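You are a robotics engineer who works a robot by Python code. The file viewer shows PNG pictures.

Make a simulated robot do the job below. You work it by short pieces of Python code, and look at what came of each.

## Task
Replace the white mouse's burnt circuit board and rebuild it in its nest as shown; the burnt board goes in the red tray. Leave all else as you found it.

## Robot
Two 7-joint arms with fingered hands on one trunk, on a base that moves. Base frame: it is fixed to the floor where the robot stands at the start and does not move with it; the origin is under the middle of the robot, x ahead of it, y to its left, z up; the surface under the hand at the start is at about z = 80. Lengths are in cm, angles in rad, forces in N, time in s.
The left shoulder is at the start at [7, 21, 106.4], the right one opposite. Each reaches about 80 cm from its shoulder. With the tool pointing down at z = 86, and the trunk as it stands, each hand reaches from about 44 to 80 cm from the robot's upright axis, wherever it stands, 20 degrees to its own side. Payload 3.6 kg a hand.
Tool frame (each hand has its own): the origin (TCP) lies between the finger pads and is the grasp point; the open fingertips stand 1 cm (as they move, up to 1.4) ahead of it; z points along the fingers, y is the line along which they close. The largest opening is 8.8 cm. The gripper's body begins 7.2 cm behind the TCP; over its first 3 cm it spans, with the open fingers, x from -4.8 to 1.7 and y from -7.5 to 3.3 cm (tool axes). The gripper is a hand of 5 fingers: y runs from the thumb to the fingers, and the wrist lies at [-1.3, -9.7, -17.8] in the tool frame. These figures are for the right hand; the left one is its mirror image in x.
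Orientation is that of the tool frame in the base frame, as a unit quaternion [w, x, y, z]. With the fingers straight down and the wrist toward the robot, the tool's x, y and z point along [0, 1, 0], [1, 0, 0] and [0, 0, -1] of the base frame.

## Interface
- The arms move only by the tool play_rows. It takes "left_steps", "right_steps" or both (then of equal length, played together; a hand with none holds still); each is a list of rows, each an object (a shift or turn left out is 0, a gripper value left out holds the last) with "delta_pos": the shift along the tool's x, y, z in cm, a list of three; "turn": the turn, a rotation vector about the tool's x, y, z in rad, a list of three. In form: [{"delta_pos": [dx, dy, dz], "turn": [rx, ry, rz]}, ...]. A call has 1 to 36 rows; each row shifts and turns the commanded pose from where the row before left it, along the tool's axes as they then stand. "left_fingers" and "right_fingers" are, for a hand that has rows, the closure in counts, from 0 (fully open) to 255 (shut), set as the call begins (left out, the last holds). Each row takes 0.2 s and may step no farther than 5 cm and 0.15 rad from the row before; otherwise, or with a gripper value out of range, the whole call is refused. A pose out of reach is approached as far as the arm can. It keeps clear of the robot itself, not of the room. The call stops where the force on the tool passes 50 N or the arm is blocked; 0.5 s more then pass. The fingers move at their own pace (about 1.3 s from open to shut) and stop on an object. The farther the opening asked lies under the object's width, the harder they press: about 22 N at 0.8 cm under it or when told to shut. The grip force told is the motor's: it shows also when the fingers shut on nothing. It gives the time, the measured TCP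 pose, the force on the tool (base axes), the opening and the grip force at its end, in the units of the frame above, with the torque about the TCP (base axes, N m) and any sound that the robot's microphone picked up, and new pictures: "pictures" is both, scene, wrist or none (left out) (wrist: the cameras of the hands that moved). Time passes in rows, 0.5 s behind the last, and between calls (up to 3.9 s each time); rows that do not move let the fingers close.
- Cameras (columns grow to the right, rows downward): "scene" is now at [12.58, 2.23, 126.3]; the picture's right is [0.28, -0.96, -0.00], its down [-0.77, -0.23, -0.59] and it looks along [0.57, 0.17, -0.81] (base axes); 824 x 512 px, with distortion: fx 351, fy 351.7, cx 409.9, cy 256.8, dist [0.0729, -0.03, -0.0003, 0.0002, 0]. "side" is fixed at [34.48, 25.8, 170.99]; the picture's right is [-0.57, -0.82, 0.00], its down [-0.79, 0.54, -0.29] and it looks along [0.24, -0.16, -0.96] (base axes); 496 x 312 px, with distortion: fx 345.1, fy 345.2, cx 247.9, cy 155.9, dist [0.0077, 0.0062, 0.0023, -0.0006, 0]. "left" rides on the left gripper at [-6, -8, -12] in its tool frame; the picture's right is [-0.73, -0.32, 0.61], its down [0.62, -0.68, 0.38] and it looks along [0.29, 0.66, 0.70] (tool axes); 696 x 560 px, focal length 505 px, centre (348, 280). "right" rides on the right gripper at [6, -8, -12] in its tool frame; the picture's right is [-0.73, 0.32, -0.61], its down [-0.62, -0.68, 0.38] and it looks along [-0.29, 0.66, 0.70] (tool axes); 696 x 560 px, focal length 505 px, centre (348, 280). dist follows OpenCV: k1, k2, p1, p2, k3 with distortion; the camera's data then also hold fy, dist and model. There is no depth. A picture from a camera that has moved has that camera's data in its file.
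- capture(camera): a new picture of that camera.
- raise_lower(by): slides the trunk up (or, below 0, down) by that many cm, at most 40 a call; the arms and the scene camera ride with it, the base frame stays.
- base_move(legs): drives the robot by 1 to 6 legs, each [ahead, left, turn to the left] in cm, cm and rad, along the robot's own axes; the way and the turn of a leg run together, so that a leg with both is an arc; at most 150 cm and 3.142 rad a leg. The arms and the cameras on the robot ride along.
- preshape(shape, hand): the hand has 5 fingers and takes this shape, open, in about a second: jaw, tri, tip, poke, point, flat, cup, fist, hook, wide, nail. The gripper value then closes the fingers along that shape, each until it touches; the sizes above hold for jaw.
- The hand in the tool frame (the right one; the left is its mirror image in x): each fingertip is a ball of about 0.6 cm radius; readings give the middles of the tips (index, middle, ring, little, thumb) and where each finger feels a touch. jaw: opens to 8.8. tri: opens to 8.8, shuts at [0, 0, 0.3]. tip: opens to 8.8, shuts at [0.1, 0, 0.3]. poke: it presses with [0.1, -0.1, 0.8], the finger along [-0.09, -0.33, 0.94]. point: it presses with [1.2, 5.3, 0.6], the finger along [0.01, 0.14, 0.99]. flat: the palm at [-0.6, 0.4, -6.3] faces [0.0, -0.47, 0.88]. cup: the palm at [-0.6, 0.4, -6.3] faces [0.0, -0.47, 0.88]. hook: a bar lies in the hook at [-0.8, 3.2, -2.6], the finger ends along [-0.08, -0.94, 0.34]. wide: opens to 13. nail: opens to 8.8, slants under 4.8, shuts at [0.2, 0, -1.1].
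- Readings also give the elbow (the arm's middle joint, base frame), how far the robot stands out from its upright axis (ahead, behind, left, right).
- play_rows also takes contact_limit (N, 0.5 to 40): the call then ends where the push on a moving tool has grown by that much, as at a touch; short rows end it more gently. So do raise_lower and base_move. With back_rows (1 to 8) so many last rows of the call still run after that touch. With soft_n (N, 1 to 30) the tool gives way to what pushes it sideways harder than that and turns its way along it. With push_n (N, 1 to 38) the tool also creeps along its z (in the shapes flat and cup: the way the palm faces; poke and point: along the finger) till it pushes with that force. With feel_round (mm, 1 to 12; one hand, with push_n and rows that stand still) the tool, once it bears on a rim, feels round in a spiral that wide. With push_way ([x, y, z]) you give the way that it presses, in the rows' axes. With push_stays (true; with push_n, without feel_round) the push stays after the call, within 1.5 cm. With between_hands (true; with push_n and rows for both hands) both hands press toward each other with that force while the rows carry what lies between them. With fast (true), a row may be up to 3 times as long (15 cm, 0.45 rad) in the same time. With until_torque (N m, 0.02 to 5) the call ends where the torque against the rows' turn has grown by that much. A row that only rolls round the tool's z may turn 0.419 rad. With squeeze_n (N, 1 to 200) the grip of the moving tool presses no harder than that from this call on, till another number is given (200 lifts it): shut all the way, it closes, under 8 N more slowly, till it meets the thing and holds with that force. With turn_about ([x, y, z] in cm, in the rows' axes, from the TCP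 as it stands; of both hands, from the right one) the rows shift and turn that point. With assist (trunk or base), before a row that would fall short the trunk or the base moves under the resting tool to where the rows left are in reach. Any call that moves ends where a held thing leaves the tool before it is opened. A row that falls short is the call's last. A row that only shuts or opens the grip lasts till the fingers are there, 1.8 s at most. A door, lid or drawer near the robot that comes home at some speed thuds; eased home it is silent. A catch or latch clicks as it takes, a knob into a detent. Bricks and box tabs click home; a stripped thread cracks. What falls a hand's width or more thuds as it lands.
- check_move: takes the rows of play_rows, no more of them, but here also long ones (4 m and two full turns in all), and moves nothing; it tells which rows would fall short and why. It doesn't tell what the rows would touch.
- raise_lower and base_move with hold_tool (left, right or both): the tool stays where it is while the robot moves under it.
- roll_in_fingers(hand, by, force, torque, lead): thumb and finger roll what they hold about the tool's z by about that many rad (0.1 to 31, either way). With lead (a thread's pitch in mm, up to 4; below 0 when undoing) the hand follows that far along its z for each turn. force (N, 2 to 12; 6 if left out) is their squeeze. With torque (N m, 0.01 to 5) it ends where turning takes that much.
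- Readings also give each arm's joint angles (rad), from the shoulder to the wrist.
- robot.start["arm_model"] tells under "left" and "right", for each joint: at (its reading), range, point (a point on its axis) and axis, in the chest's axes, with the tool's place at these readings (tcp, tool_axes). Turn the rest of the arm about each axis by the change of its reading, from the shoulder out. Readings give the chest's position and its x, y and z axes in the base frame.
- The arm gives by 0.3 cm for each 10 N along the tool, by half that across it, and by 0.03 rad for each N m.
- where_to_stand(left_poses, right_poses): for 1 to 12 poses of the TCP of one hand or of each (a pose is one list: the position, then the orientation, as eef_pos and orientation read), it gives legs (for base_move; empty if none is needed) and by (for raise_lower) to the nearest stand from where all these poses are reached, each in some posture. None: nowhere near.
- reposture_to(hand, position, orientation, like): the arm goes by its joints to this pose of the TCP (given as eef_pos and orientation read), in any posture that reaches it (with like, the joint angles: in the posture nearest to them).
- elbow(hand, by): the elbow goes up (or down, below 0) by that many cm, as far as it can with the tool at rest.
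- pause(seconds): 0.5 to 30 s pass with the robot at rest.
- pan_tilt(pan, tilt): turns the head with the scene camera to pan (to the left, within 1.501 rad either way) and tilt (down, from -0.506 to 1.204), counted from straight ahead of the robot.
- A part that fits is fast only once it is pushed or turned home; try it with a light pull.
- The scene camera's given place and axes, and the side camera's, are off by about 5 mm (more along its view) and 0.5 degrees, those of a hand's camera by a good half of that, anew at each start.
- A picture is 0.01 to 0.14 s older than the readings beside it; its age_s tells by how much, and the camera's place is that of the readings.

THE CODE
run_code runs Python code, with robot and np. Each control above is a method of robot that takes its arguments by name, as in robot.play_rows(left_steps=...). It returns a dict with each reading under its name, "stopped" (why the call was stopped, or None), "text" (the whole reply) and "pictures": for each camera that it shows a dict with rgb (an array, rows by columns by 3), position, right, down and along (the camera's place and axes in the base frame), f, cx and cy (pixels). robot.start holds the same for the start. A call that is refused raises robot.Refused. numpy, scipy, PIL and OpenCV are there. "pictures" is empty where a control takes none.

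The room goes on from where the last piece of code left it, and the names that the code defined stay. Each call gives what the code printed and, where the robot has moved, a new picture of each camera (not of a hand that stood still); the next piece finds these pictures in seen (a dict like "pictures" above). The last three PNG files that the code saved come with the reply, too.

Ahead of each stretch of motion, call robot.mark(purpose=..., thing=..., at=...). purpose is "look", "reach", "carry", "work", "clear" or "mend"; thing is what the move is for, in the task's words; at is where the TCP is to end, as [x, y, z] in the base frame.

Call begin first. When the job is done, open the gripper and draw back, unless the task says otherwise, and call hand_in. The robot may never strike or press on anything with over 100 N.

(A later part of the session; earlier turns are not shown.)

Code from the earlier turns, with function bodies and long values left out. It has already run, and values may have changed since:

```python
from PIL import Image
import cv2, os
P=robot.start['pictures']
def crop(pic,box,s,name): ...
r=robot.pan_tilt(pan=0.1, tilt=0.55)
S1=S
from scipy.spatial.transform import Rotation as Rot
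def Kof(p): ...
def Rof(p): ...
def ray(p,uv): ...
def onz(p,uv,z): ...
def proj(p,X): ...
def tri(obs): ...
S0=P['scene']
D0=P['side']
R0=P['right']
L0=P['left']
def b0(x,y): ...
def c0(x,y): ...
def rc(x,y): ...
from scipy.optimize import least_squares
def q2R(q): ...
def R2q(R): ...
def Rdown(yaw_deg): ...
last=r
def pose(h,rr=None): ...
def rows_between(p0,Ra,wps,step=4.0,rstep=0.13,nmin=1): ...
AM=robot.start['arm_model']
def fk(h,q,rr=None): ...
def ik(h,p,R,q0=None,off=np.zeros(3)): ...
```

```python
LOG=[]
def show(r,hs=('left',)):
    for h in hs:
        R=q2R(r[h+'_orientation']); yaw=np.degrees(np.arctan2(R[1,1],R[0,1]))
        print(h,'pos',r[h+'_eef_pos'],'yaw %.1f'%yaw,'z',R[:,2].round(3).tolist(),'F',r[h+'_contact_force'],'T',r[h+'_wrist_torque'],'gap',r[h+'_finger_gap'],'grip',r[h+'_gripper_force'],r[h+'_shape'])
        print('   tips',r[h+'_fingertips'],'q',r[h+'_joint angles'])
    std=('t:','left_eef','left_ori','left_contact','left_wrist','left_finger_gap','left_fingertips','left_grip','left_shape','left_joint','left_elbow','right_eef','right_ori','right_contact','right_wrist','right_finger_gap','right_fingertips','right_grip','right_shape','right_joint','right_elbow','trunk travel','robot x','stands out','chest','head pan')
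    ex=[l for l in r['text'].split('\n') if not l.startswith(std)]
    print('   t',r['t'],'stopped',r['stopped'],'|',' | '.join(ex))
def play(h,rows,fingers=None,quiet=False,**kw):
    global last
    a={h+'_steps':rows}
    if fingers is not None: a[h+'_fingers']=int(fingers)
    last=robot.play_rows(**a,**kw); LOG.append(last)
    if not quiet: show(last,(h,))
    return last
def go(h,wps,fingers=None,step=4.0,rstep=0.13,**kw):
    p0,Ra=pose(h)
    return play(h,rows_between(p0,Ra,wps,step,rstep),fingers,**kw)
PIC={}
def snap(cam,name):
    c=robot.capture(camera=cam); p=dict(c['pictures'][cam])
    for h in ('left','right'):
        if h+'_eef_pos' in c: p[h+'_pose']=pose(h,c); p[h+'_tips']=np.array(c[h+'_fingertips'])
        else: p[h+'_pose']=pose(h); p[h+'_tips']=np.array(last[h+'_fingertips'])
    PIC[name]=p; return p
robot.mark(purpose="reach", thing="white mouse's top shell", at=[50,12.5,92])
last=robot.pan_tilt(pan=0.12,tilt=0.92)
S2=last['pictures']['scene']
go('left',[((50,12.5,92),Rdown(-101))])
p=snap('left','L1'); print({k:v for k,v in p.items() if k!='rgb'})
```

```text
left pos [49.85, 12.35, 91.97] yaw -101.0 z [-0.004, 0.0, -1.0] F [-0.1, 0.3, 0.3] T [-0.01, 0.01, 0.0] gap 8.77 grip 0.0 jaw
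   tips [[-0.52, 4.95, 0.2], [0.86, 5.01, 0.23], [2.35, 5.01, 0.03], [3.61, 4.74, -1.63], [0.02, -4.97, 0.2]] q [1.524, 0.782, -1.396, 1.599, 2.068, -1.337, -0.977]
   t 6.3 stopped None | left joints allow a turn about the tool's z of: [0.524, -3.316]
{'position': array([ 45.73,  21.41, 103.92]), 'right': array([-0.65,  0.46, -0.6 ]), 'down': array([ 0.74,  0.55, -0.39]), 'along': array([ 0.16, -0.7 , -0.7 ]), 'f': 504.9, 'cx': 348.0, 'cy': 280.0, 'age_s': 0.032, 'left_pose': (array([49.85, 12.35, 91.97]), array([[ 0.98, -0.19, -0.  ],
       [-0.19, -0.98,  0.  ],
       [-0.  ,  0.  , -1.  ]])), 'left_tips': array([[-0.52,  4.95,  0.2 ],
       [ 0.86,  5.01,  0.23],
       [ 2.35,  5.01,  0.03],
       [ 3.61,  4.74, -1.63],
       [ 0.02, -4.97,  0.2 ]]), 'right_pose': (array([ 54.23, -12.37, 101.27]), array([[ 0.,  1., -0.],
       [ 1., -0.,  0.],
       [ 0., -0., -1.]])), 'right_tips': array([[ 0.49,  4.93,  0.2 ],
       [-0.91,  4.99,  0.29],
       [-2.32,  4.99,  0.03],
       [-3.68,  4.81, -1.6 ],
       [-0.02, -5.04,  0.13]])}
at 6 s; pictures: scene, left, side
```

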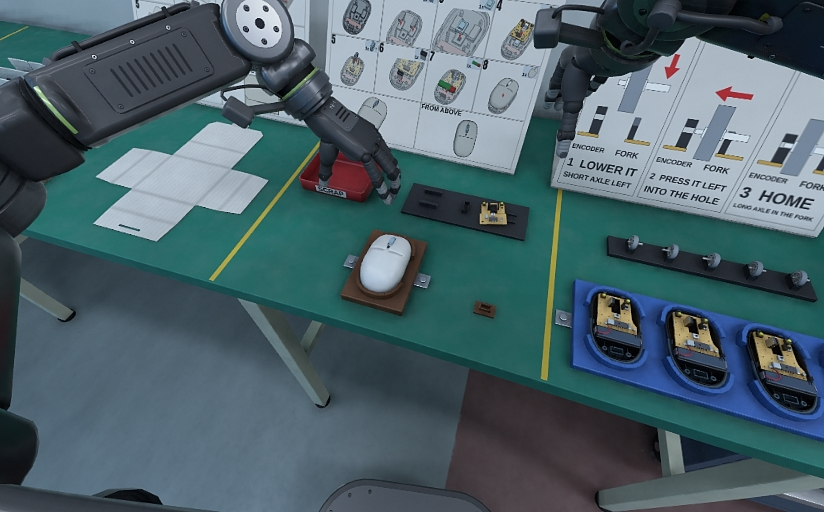

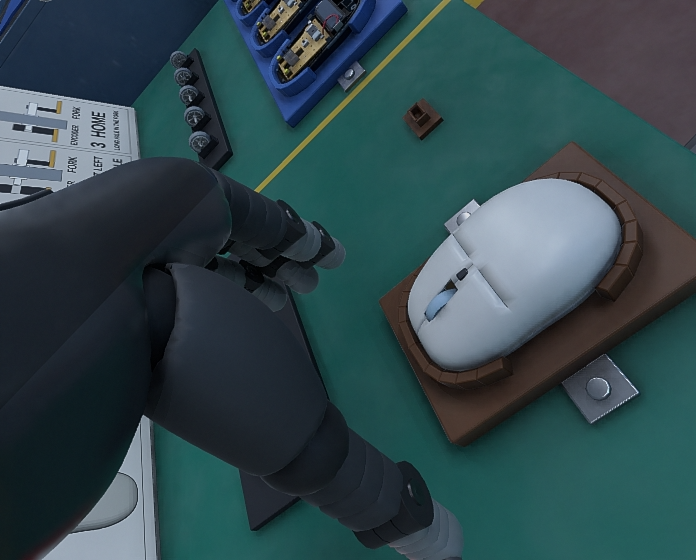

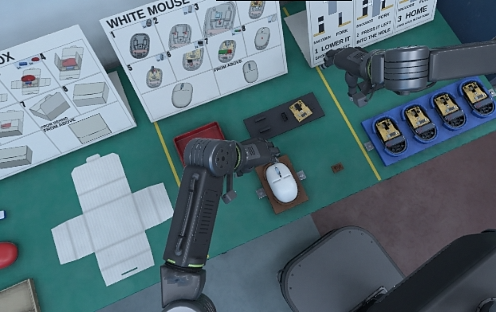

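```python
L1=PIC['L1']; S3=snap('scene','S3')
def gam(a,g=0.7): return (255*(a/255.)**g).astype(np.uint8)
def zoom(p,box,s,name,g=0.75,pts=None,lines=None,grid=20):
    from PIL import ImageDraw
    im=Image.fromarray(gam(p['rgb'],g)).crop(box)
    im=im.resize((int(im.width*s),int(im.height*s)),Image.BICUBIC)
    d=ImageDraw.Draw(im)
    T=lambda uv:((uv[0]-box[0]+0.5)*s,(uv[1]-box[1]+0.5)*s)
    if grid:
        for u in range(int(np.ceil(box[0]/grid))*grid,box[2],grid):
            x=T((u,0))[0]; d.line([(x,0),(x,8)],fill=(255,255,0)); d.text((x+2,8),str(u),fill=(255,255,0))
        for v in range(int(np.ceil(box[1]/grid))*grid,box[3],grid):
            y=T((0,v))[1]; d.line([(0,y),(8,y)],fill=(255,255,0)); d.text((10,y-5),str(v),fill=(255,255,0))
    if pts is not None:
        for uv in pts:
            x,y=T(uv); d.line([(x-5,y),(x+5,y)],fill=(255,0,0)); d.line([(x,y-5),(x,y+5)],fill=(255,0,0))
    if lines is not None:
        for k,l in enumerate(lines):
            d.line([T(uv) for uv in l],fill=[(255,0,0),(0,255,0),(0,200,255),(255,0,255)][k%4])
    im.save(name)
zoom(L1,(370,130,696,460),3.5,'a.png')
zoom(S3,(330,215,510,330),6,'b.png')
```

```text
at 6 s; pictures: a.png, b.png
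```

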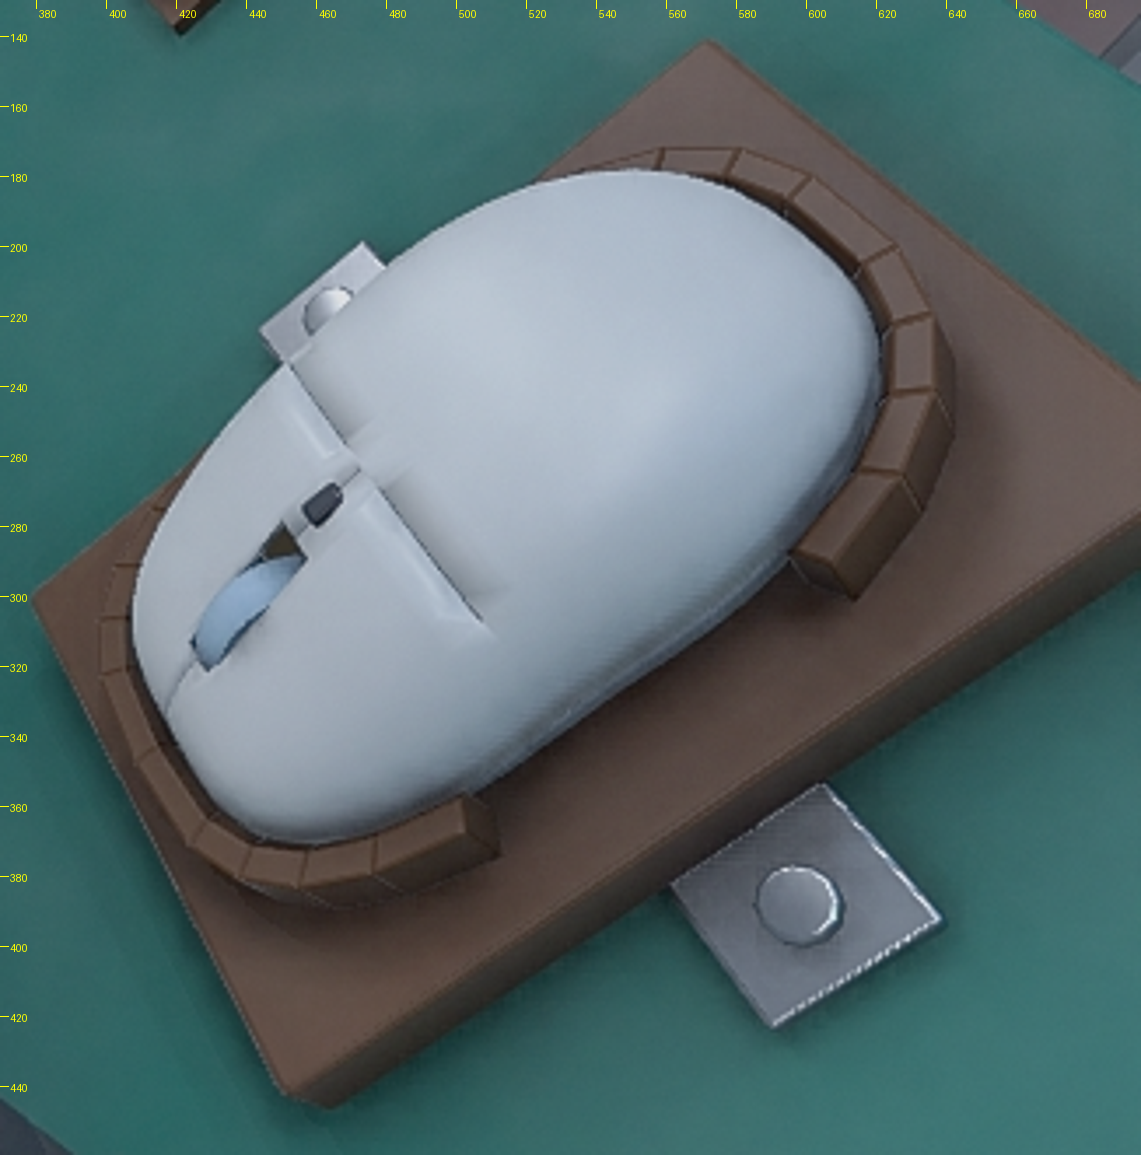

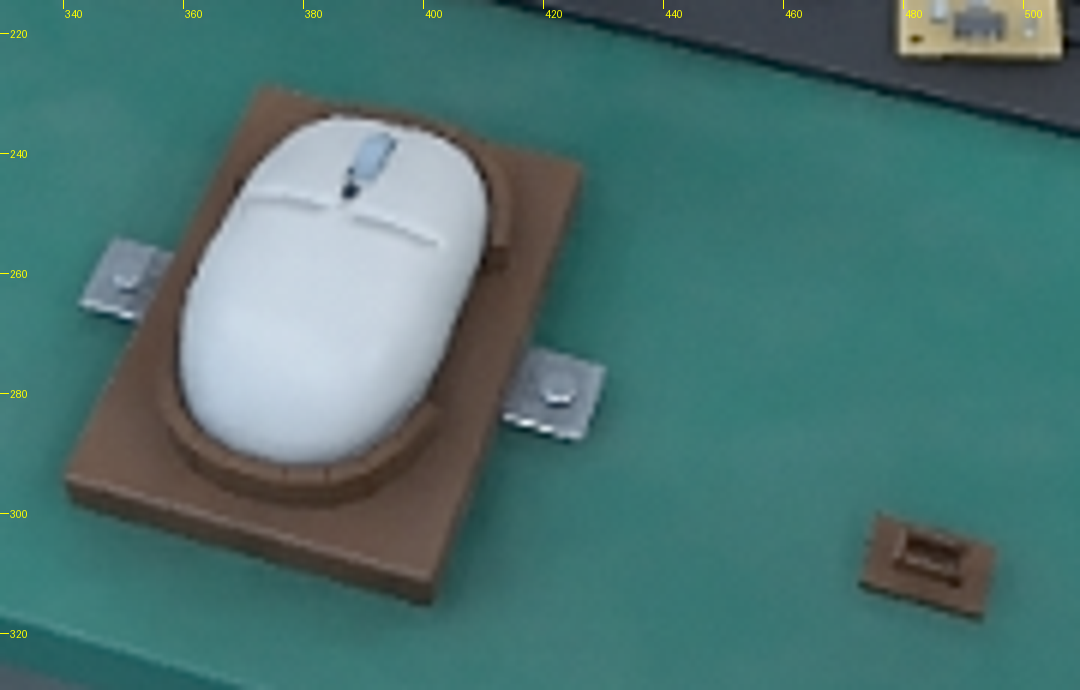

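```python
PIC.update(S0=S0,S1=S1,D0=D0,R0=R0,L0=L0)
CAMOF=lambda n:{'S':'scene','D':'side','L':'left','R':'right'}[n[0]]
CORR={c:np.zeros(6) for c in ('scene','side','left','right')}
def cor(name,corr=None):
    p=dict(PIC[name]); c=(corr or CORR)[CAMOF(name)]
    R=Rof(p); p['position']=np.array(p['position'])+R.T@c[:3]
    R2=Rot.from_rotvec(c[3:]).as_matrix()@R
    p['right'],p['down'],p['along']=R2
    return p
OBS={}
def add(pic,box,s,**pts):
    for k,(x,y) in pts.items():
        OBS.setdefault(k,{})[pic]=(box[0]+x/s-0.5,box[1]+y/s-0.5)
add('L1',(370,130),3.5,nNR=(708,39),nFR=(31,598),nFL=(283,1091),tLn=(943,920),tLf=(773,1028),bL=(797,903),tRn=(363,241),tRf=(258,330),bR=(328,310),dpi=(322,503))
add('S3',(330,215),6,nFL=(262,88),nFR=(583,164),nNR=(433,583),nNL=(66,478),tLf=(116,238),tLn=(79,303),bL=(126,275),tRf=(606,367),tRn=(582,438),bR=(558,386),dpi=(350,190))
add('S0',(380,210),6,nFL=(250,67),nFR=(564,185),nNR=(358,577),nNL=(12,425),tLf=(84,196),tLn=(41,256),bL=(97,230),tRf=(562,393),tRn=(526,462),bR=(508,401),dpi=(327,181))
add('D0',(90,0),4,nFL=(662,669),nFR=(788,619),nNR=(873,799),nNL=(745,854),mFL=(613,480),mNL=(660,576),mFR=(889,369),mNR=(939,461),trFL=(334,553),trFR=(508,488),trNR=(560,605),trNL=(388,680))
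add('S0',(350,130),4,mFL=(470,199),mNL=(402,306),mFR=(946,353),mNR=(905,484))
OBS['mFR']['R0']=(228,389);OBS['mNR']['R0']=(144,480)
for k in ('trFL','trFR','trNR','trNL'): del OBS[k]
zoom(L1,(170,0,470,200),4,'a.png')
zoom(L1,(220,260,360,540),4,'b.png')
zoom(S3,(390,170,660,400),4.5,'c.png')
```

```text
at 6 s; pictures: a.png, b.png, c.png
```

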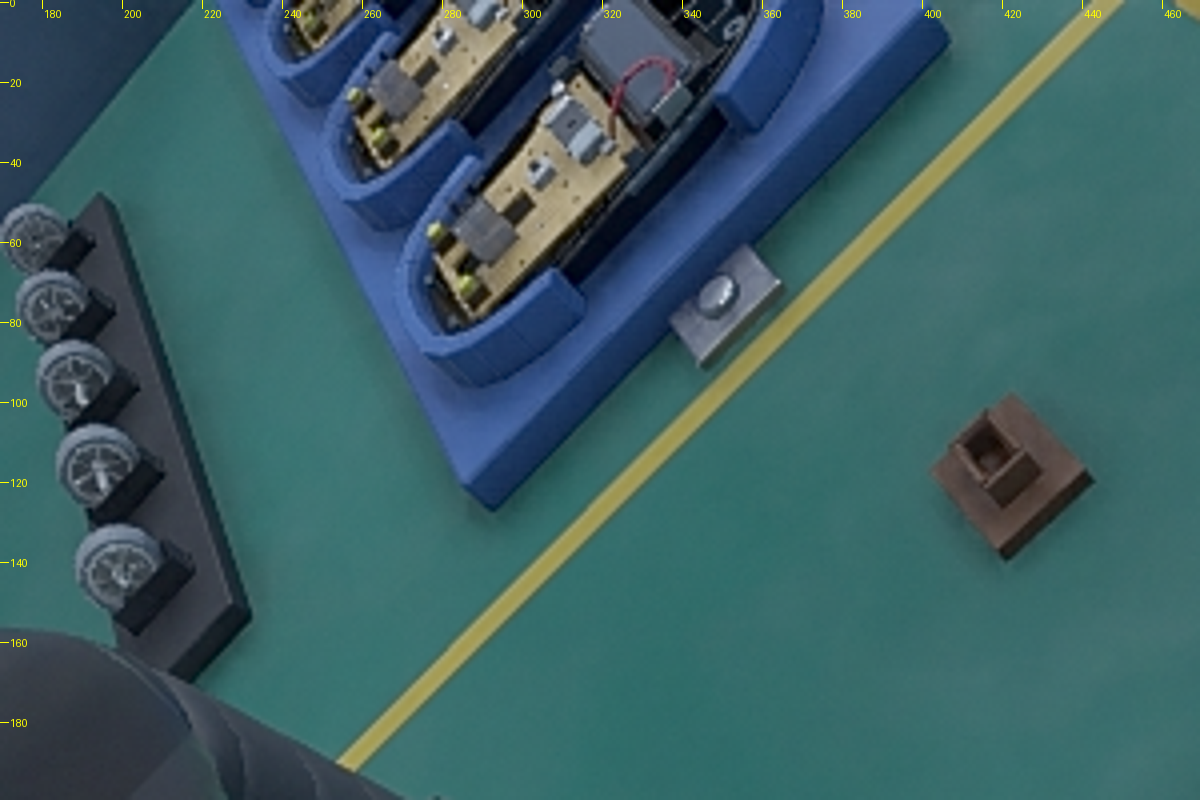

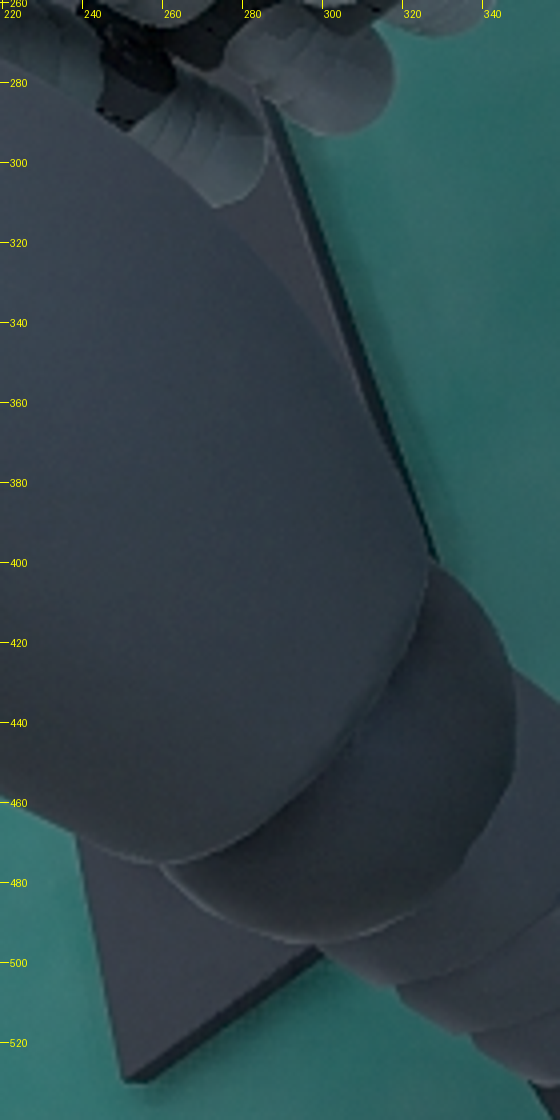

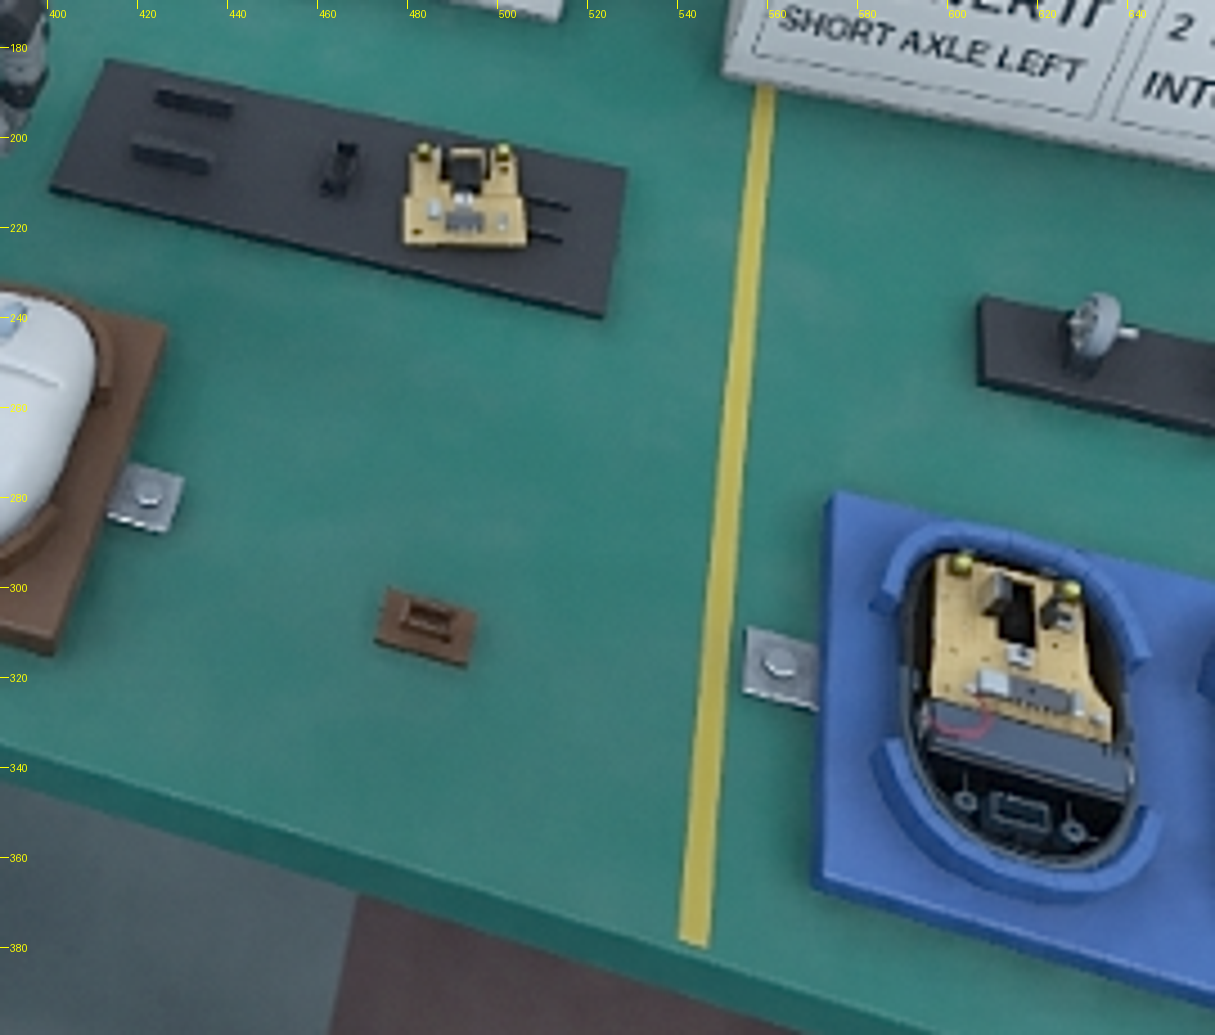

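```python
add('L1',(170,0),4,blFL=(467,484),blbolt=(716,295),bltf=(703,361),bltn=(781,283),wsNL=(236,598),brFL=(1002,545),brNL=(1087,469),brNR=(1011,393),brFR=(932,470))
add('L1',(220,260),4,mFL=(123,1076))
add('S3',(390,170),4.5,mFL=(107,59),mNL=(50,186),mFR=(628,170),mNR=(604,313),blFL=(836,491),blbolt=(780,659),bltf=(747,627),bltn=(743,692),wsNL=(980,374),brFL=(389,587),brNL=(375,638),brNR=(468,660),brFR=(479,609))
def tipcircles(name,h,rad=0.6):
    p=cor(name);t,R=p[h+'_pose'];out=[]
    for c in p[h+'_tips']:
        X=t+R@c;v=X-p['position'];v/=np.linalg.norm(v);a=np.cross(v,[0,0,1]);a/=np.linalg.norm(a);b=np.cross(v,a)
        out.append(proj(p,[X+rad*(np.cos(w)*a+np.sin(w)*b) for w in np.linspace(0,2*np.pi,30)]))
    return out
zoom(L1,(230,180,370,320),7,'a.png',g=0.6,lines=tipcircles('L1','left'))
zoom(L1,(370,450,490,560),7,'b.png',g=0.6,lines=tipcircles('L1','left'))
zoom(S3,(300,130,420,220),8,'c.png',g=0.6,lines=tipcircles('S3','left'))
```

```text
at 6 s; pictures: a.png, b.png, c.png
```

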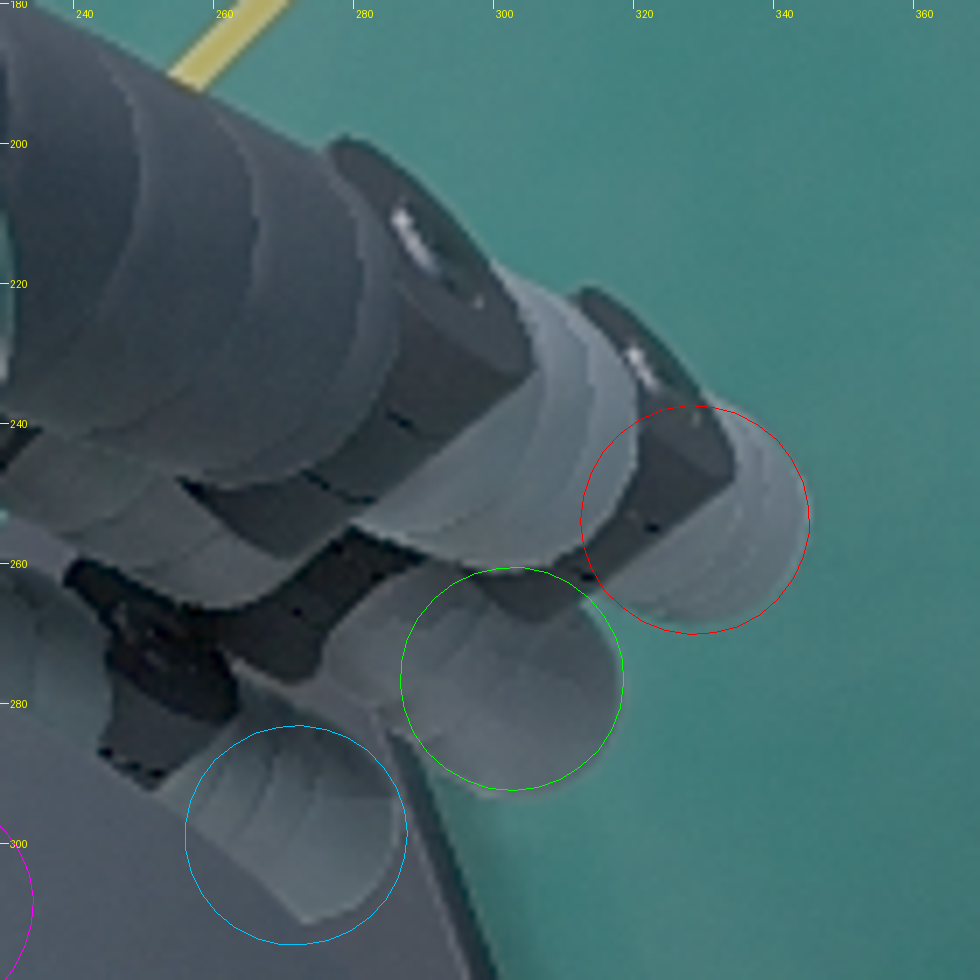

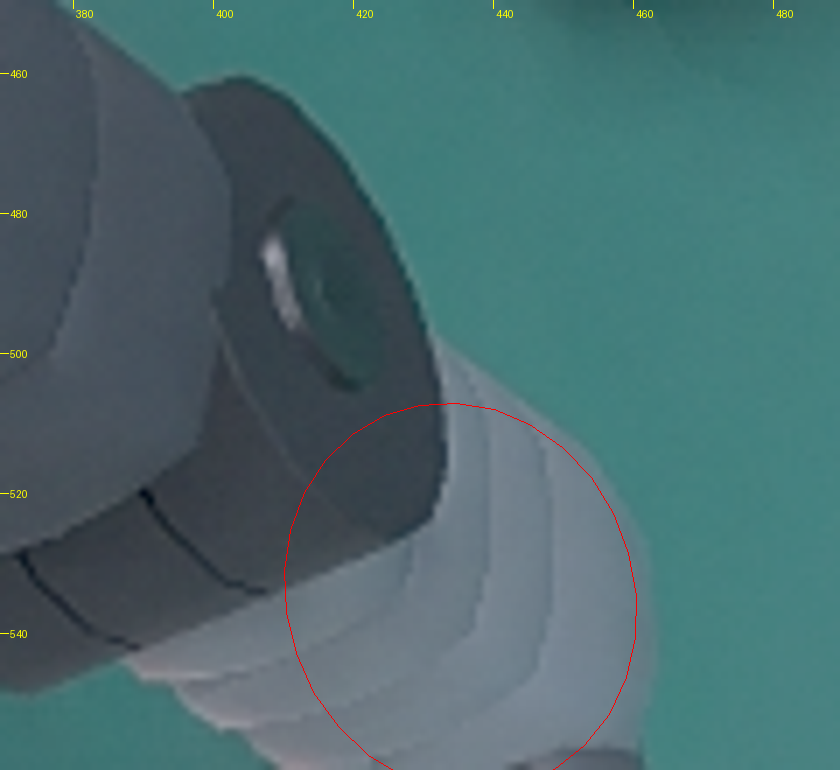

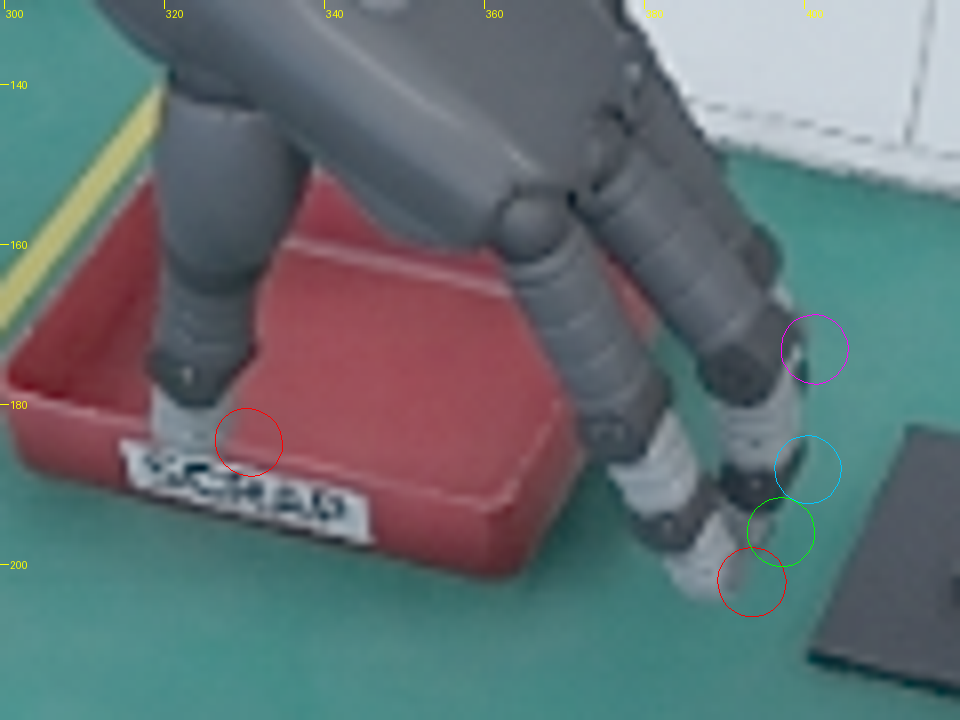

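```python
KN=[]  # (pic, X, uv, sigma)
def tipW(name,h,i):
    p=PIC[name];t,R=p[h+'_pose'];return t+R@p[h+'_tips'][i]
for i,d in [(0,(0,-0.7)),(1,(0.4,0.4)),(2,(-0.3,-1.2)),(4,(1.2,-0.5))]:
    X=tipW('L1','left',i);KN.append(('L1',X,proj(PIC['L1'],X)[0]+d,1.2))
KN.append(('S3',tipW('S3','left',0),(300+703/8-.5,130+568/8-.5),1.0))
KN.append(('S3',tipW('S3','left',4),(300+188/8-.5,130+425/8-.5),1.0))
PTS={};PP={}
SAMEZ=[['nFL','nFR','nNR','nNL'],['mFL','mFR','mNL','mNR'],['tLf','tLn','tRf','tRn'],['bL','bR']]
def fastproj(p,R,pos,X):
    c=R@(X-pos);x,y=c[0]/c[2],c[1]/c[2];d=p.get('dist',None)
    if d is not None:
        r2=x*x+y*y;k=1+d[0]*r2+d[1]*r2*r2
        x,y=x*k+2*d[2]*x*y+d[3]*(r2+2*x*x),y*k+d[2]*(r2+2*y*y)+2*d[3]*x*y
    return np.array([p['f']*x+p['cx'],p.get('fy',p['f'])*y+p['cy']])
def cor(name,corr=None):
    p=dict(PIC[name]); c=(corr or CORR)[CAMOF(name)]+PP.get(name,np.zeros(6))
    R=Rof(p); p['position']=np.array(p['position'])+R.T@c[:3]
    R2=Rot.from_rotvec(c[3:]).as_matrix()@R
    p['right'],p['down'],p['along']=R2
    return p
def BA(verbose=True):
    names=[k for k,v in OBS.items() if len(v)>=2]
    cams=list(CORR); pics=sorted({n for k in names for n in OBS[k]}|{k[0] for k in KN})
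    RR={n:Rof(PIC[n]) for n in pics}
    X0=[PTS[k] if k in PTS else tri([(cor(n),uv) for n,uv in OBS[k].items()])[0] for k in names]
    x0=np.r_[np.concatenate([CORR[c] for c in cams]),np.concatenate([PP.get(n,np.zeros(6)) for n in pics]),np.concatenate(X0)]
    nc=6*len(cams);npp=6*len(pics)
    def f(x,det=False):
        res=[];C={c:x[6*i:6*i+6] for i,c in enumerate(cams)};cp={}
        for c in cams:
            s=(0.5,0.009) if c in('scene','side') else (0.25,0.005)
            res+=list(C[c][:3]/s[0])+list(C[c][3:]/s[1])
        for i,n in enumerate(pics):
            e=x[nc+6*i:nc+6*i+6];res+=list(e[:3]/0.03)+list(e[3:]/0.0012)
            c=C[CAMOF(n)]+e
            cp[n]=(Rot.from_rotvec(c[3:]).as_matrix()@RR[n],np.array(PIC[n]['position'])+RR[n].T@c[:3])
        X={k:x[nc+npp+3*i:nc+npp+3*i+3] for i,k in enumerate(names)};dd=[]
        for k in names:
            for n,uv in OBS[k].items():
                e=fastproj(PIC[n],*cp[n],X[k])-uv;res+=list(e/0.6);dd.append((k,n,e))
        for n,Xk,uv,s in KN:
            e=fastproj(PIC[n],*cp[n],Xk)-uv;res+=list(e/s);dd.append(('known',n,e))
        for g in SAMEZ:
            g=[k for k in g if k in X]
            for k in g[1:]: res.append((X[k][2]-X[g[0]][2])/0.02)
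        return (C,X,dd) if det else np.array(res)
    s=least_squares(f,x0,loss='soft_l1',f_scale=2.0,x_scale='jac')
    C,X,dd=f(s.x,True);CORR.update(C);PTS.update(X)
    for i,n in enumerate(pics): PP[n]=s.x[nc+6*i:nc+6*i+6]
    print('rms',np.sqrt(np.mean([e@e for _,_,e in dd])),'bad',[(k,n,e.round(1).tolist()) for k,n,e in dd if np.linalg.norm(e)>1.5])
    for c in cams: print(c,C[c][:3],np.degrees(C[c][3:]))
    if verbose:
        for k in names: print(k,X[k])
BA()
```

```text
rms 0.3792864059754551 bad []
scene [0.27 0.27 0.52] [-0.11 -0.52 -0.2 ]
side [ 0.02  0.25 -0.35] [ 0.43 -0.22  0.05]
left [0.01 0.07 0.07] [-0.11  0.06 -0.03]
right [ 0.09  0.21 -0.05] [0.1  0.   0.16]
nNR [36.97  4.4  81.42]
nFR [50.19  1.87 81.42]
nFL [51.98 11.09 81.42]
tLn [44.65 14.85 80.4 ]
tLf [46.92 14.42 80.4 ]
bL [45.61 13.7  80.76]
tRn [42.03  1.17 80.4 ]
tRf [44.28  0.73 80.4 ]
bR [43.33  1.93 80.76]
dpi [45.77  7.52 84.89]
nNL [38.79 13.64 81.42]
mFL [65.45  5.66 80.47]
mNL [57.66  7.19 80.47]
mFR [ 61.22 -15.78  80.46]
mNR [ 53.5  -14.17  80.46]
blFL [ 45.89 -21.08  81.  ]
blbolt [ 39.43 -18.44  80.65]
bltf [ 40.66 -17.71  80.32]
bltn [ 38.42 -17.35  80.25]
wsNL [ 51.83 -27.03  80.78]
brFL [40.62 -6.24 80.43]
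brNL [38.79 -5.85 80.4 ]
brNR [38.28 -8.75 80.45]
brFR [40.15 -9.14 80.4 ]
at 6 s; pictures: none, as the robot has not moved
```

```python
NC=np.array([44.48,7.75,0]);HEAD=-10.9
def RN():
    a=np.radians(HEAD);return np.array([[np.cos(a),-np.sin(a),0],[np.sin(a),np.cos(a),0],[0,0,1]])
def W(u,v,z): return NC+RN()@np.array([u,v,z],float)
def N(X): return RN().T@(np.array(X,float)-NC)
def onv(p,uv,v):
    o,d=ray(p,uv);o=N(o);d=RN().T@d;return o+d*(v-o[1])/d[1]
def onu(p,uv,u):
    o,d=ray(p,uv);o=N(o);d=RN().T@d;return o+d*(u-o[0])/d[0]
def rect(name,z,ur,vr,s=80,out='a.png',g=0.7,pts=None,Wf=None):
    from PIL import ImageDraw
    Wf=Wf or W
    p=cor(name);us=np.arange(ur[1],ur[0],-1/s);vs=np.arange(vr[1],vr[0],-1/s)
    V,U=np.meshgrid(vs,us);o=Wf(0,0,z);X=o+U.reshape(-1,1)*(Wf(1,0,z)-o)+V.reshape(-1,1)*(Wf(0,1,z)-o)
    uv=proj(p,X).reshape(U.shape+(2,)).astype(np.float32)
    im=Image.fromarray(cv2.remap(gam(p['rgb'],g),uv[...,0],uv[...,1],cv2.INTER_CUBIC));d=ImageDraw.Draw(im)
    for u in range(int(np.ceil(ur[0])),int(np.floor(ur[1]))+1):
        d.text((2,(ur[1]-u)*s-5),str(u),fill=(255,255,0))
        for v in range(int(np.ceil(vr[0])),int(np.floor(vr[1]))+1):
            x,y=(vr[1]-v)*s,(ur[1]-u)*s;d.line([(x-3,y),(x+3,y)],fill=(255,0,0));d.line([(x,y-3),(x,y+3)],fill=(255,0,0))
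    for v in range(int(np.ceil(vr[0])),int(np.floor(vr[1]))+1): d.text(((vr[1]-v)*s,2),str(v),fill=(255,255,0))
    if pts is not None:
        for u,v in pts:
            x,y=(vr[1]-v)*s,(ur[1]-u)*s;d.ellipse([x-4,y-4,x+4,y+4],outline=(0,255,0))
    if out: im.save(out)
    return im
p=cor('L1');z=lambda x,y:(370+x/3.5-.5,130+y/3.5-.5)
for nm,xy in [('wall rear end outer bottom',(858,599)),('front end outer bottom',(499,855))]:
    X=N(onz(p,z(*xy),81.42));print(nm,X)
X=N(onz(p,z(858,599),81.42));print('top outer',onv(p,z(838,562),X[1]))
X=N(onz(p,z(499,855),81.42));print('top outer',onv(p,z(465,832),X[1]))
print('dpi',N(PTS['dpi']))
for xy in [(192,643),(208,670),(305,560),(283,522),(165,718)]: print(xy,onv(p,z(*xy),0))
rect('L1',82.25,(-7,7),(-5,5),70,'a.png')
rect('S3',82.25,(-7,7),(-5,5),70,'b.png')
zoom(L1,(490,240,640,380),8,'c.png',g=1.0)
```

```text
wall rear end outer bottom [-2.88  3.66 81.42]
front end outer bottom [ 2.55  3.72 81.42]
top outer [-2.92  3.66 82.57]
top outer [ 2.55  3.72 82.56]
dpi [ 1.31  0.02 84.89]
(192, 643) [ 3.95  0.   84.19]
(208, 670) [ 4.15  0.   83.43]
(305, 560) [ 2.05  0.   84.09]
(283, 522) [ 1.84  0.   85.07]
(165, 718) [ 5.13  0.   83.14]
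at 6 s; pictures: a.png, b.png, c.png
```

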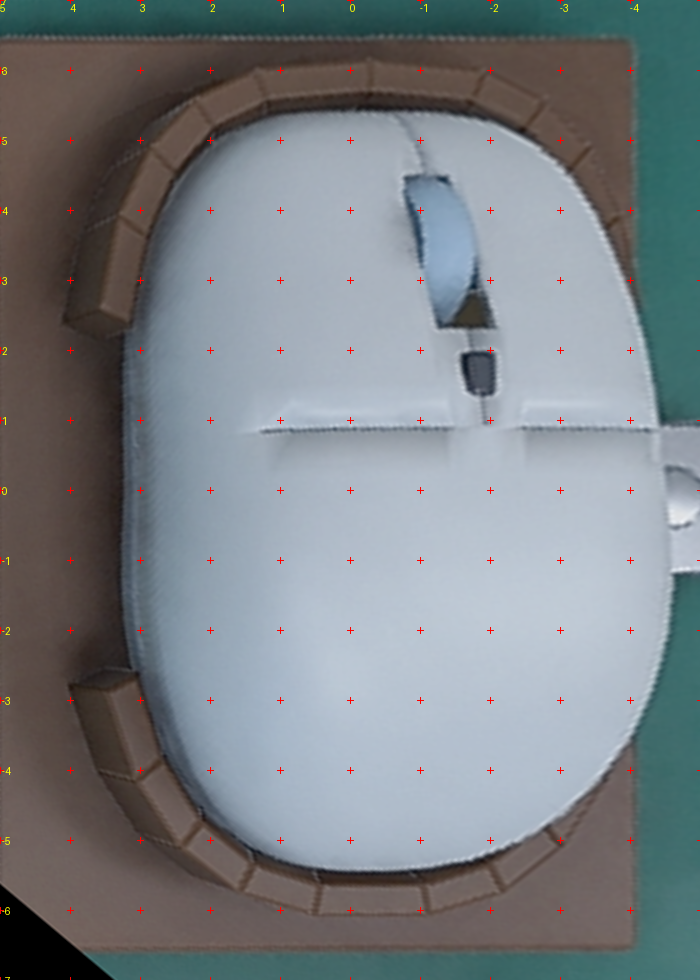

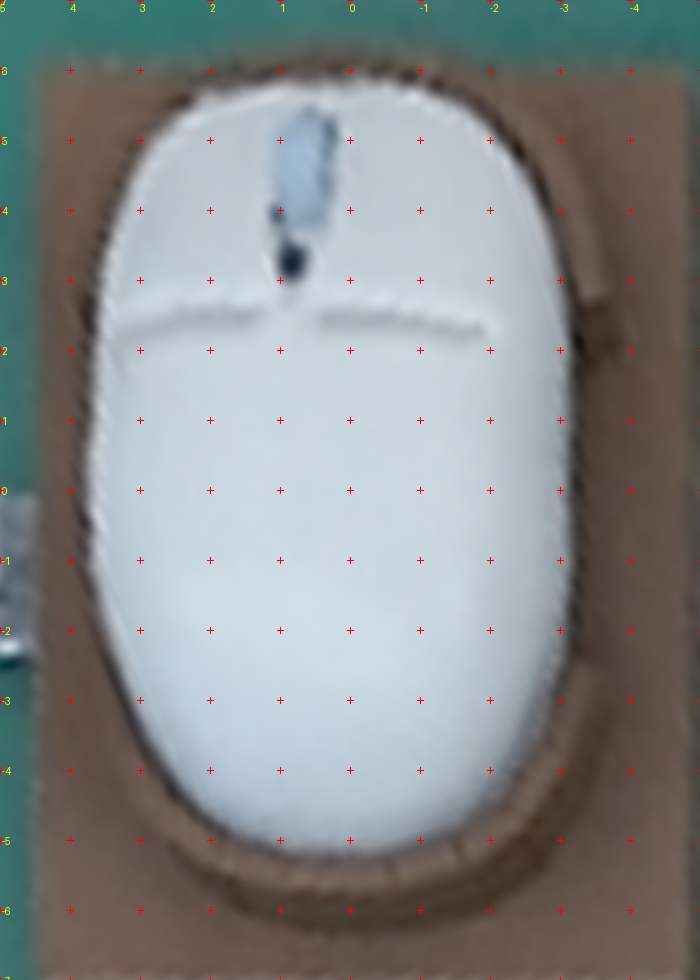

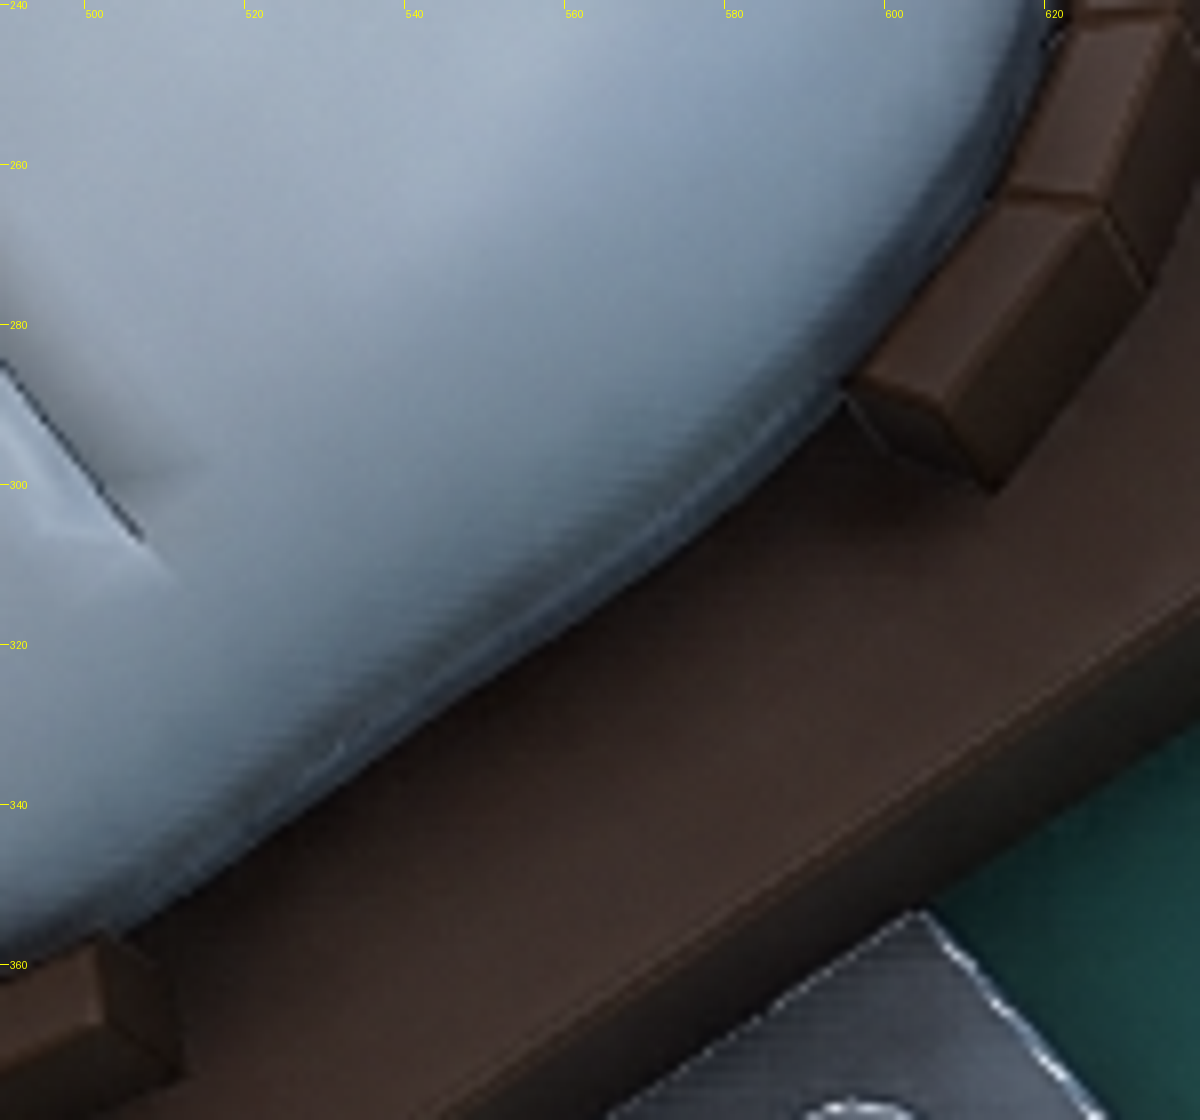

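```python
robot.mark(purpose="reach", thing="white mouse's top shell", at=W(-0.4,0,83.3).tolist())
last=robot.preshape(shape='tri',hand='left'); show(last)
YL=HEAD-90
go('left',[(W(-0.4,0,87),Rdown(YL)),(W(-0.4,0,84.6),Rdown(YL),2)],fingers=28,step=3)
print(N(pose('left')[0]))
p=snap('left','L2');snap('scene','S4')
zoom(p,(250,150,696,560),2.5,'a.png')
zoom(PIC['S4'],(310,190,450,330),6,'b.png')
```

```text
left pos [49.86, 12.35, 92.01] yaw -101.0 z [-0.004, 0.0, -1.0] F [0.0, -0.1, 0.1] T [-0.02, -0.01, -0.02] gap 8.6 grip 0.0 tri
   tips [[-0.7, 4.89, 0.22], [0.68, 5.04, 0.28], [2.13, -0.57, -4.45], [3.12, -0.65, -4.68], [0.02, -4.97, 0.2]] q [1.524, 0.782, -1.396, 1.599, 2.068, -1.337, -0.977]
   t 7.2 stopped None | 
left pos [44.14, 8.0, 84.8] yaw -101.0 z [0.002, 0.002, -1.0] F [-0.2, 1.0, -0.5] T [0.04, -0.03, -0.02] gap 7.83 grip 0.1 tri
   tips [[-0.65, 4.48, 0.39], [0.68, 4.58, 0.42], [2.02, -0.51, -4.69], [3.17, -0.73, -5.16], [0.02, -4.57, 0.2]] q [1.452, 0.806, -1.541, 1.869, 1.927, -1.065, -0.827]
   t 8.7 stopped None | left joints allow a turn about the tool's z of: [1.396, -3.665]
[-0.38  0.18 84.8 ]
at 9 s; pictures: scene, left, side, a.png, b.png
```

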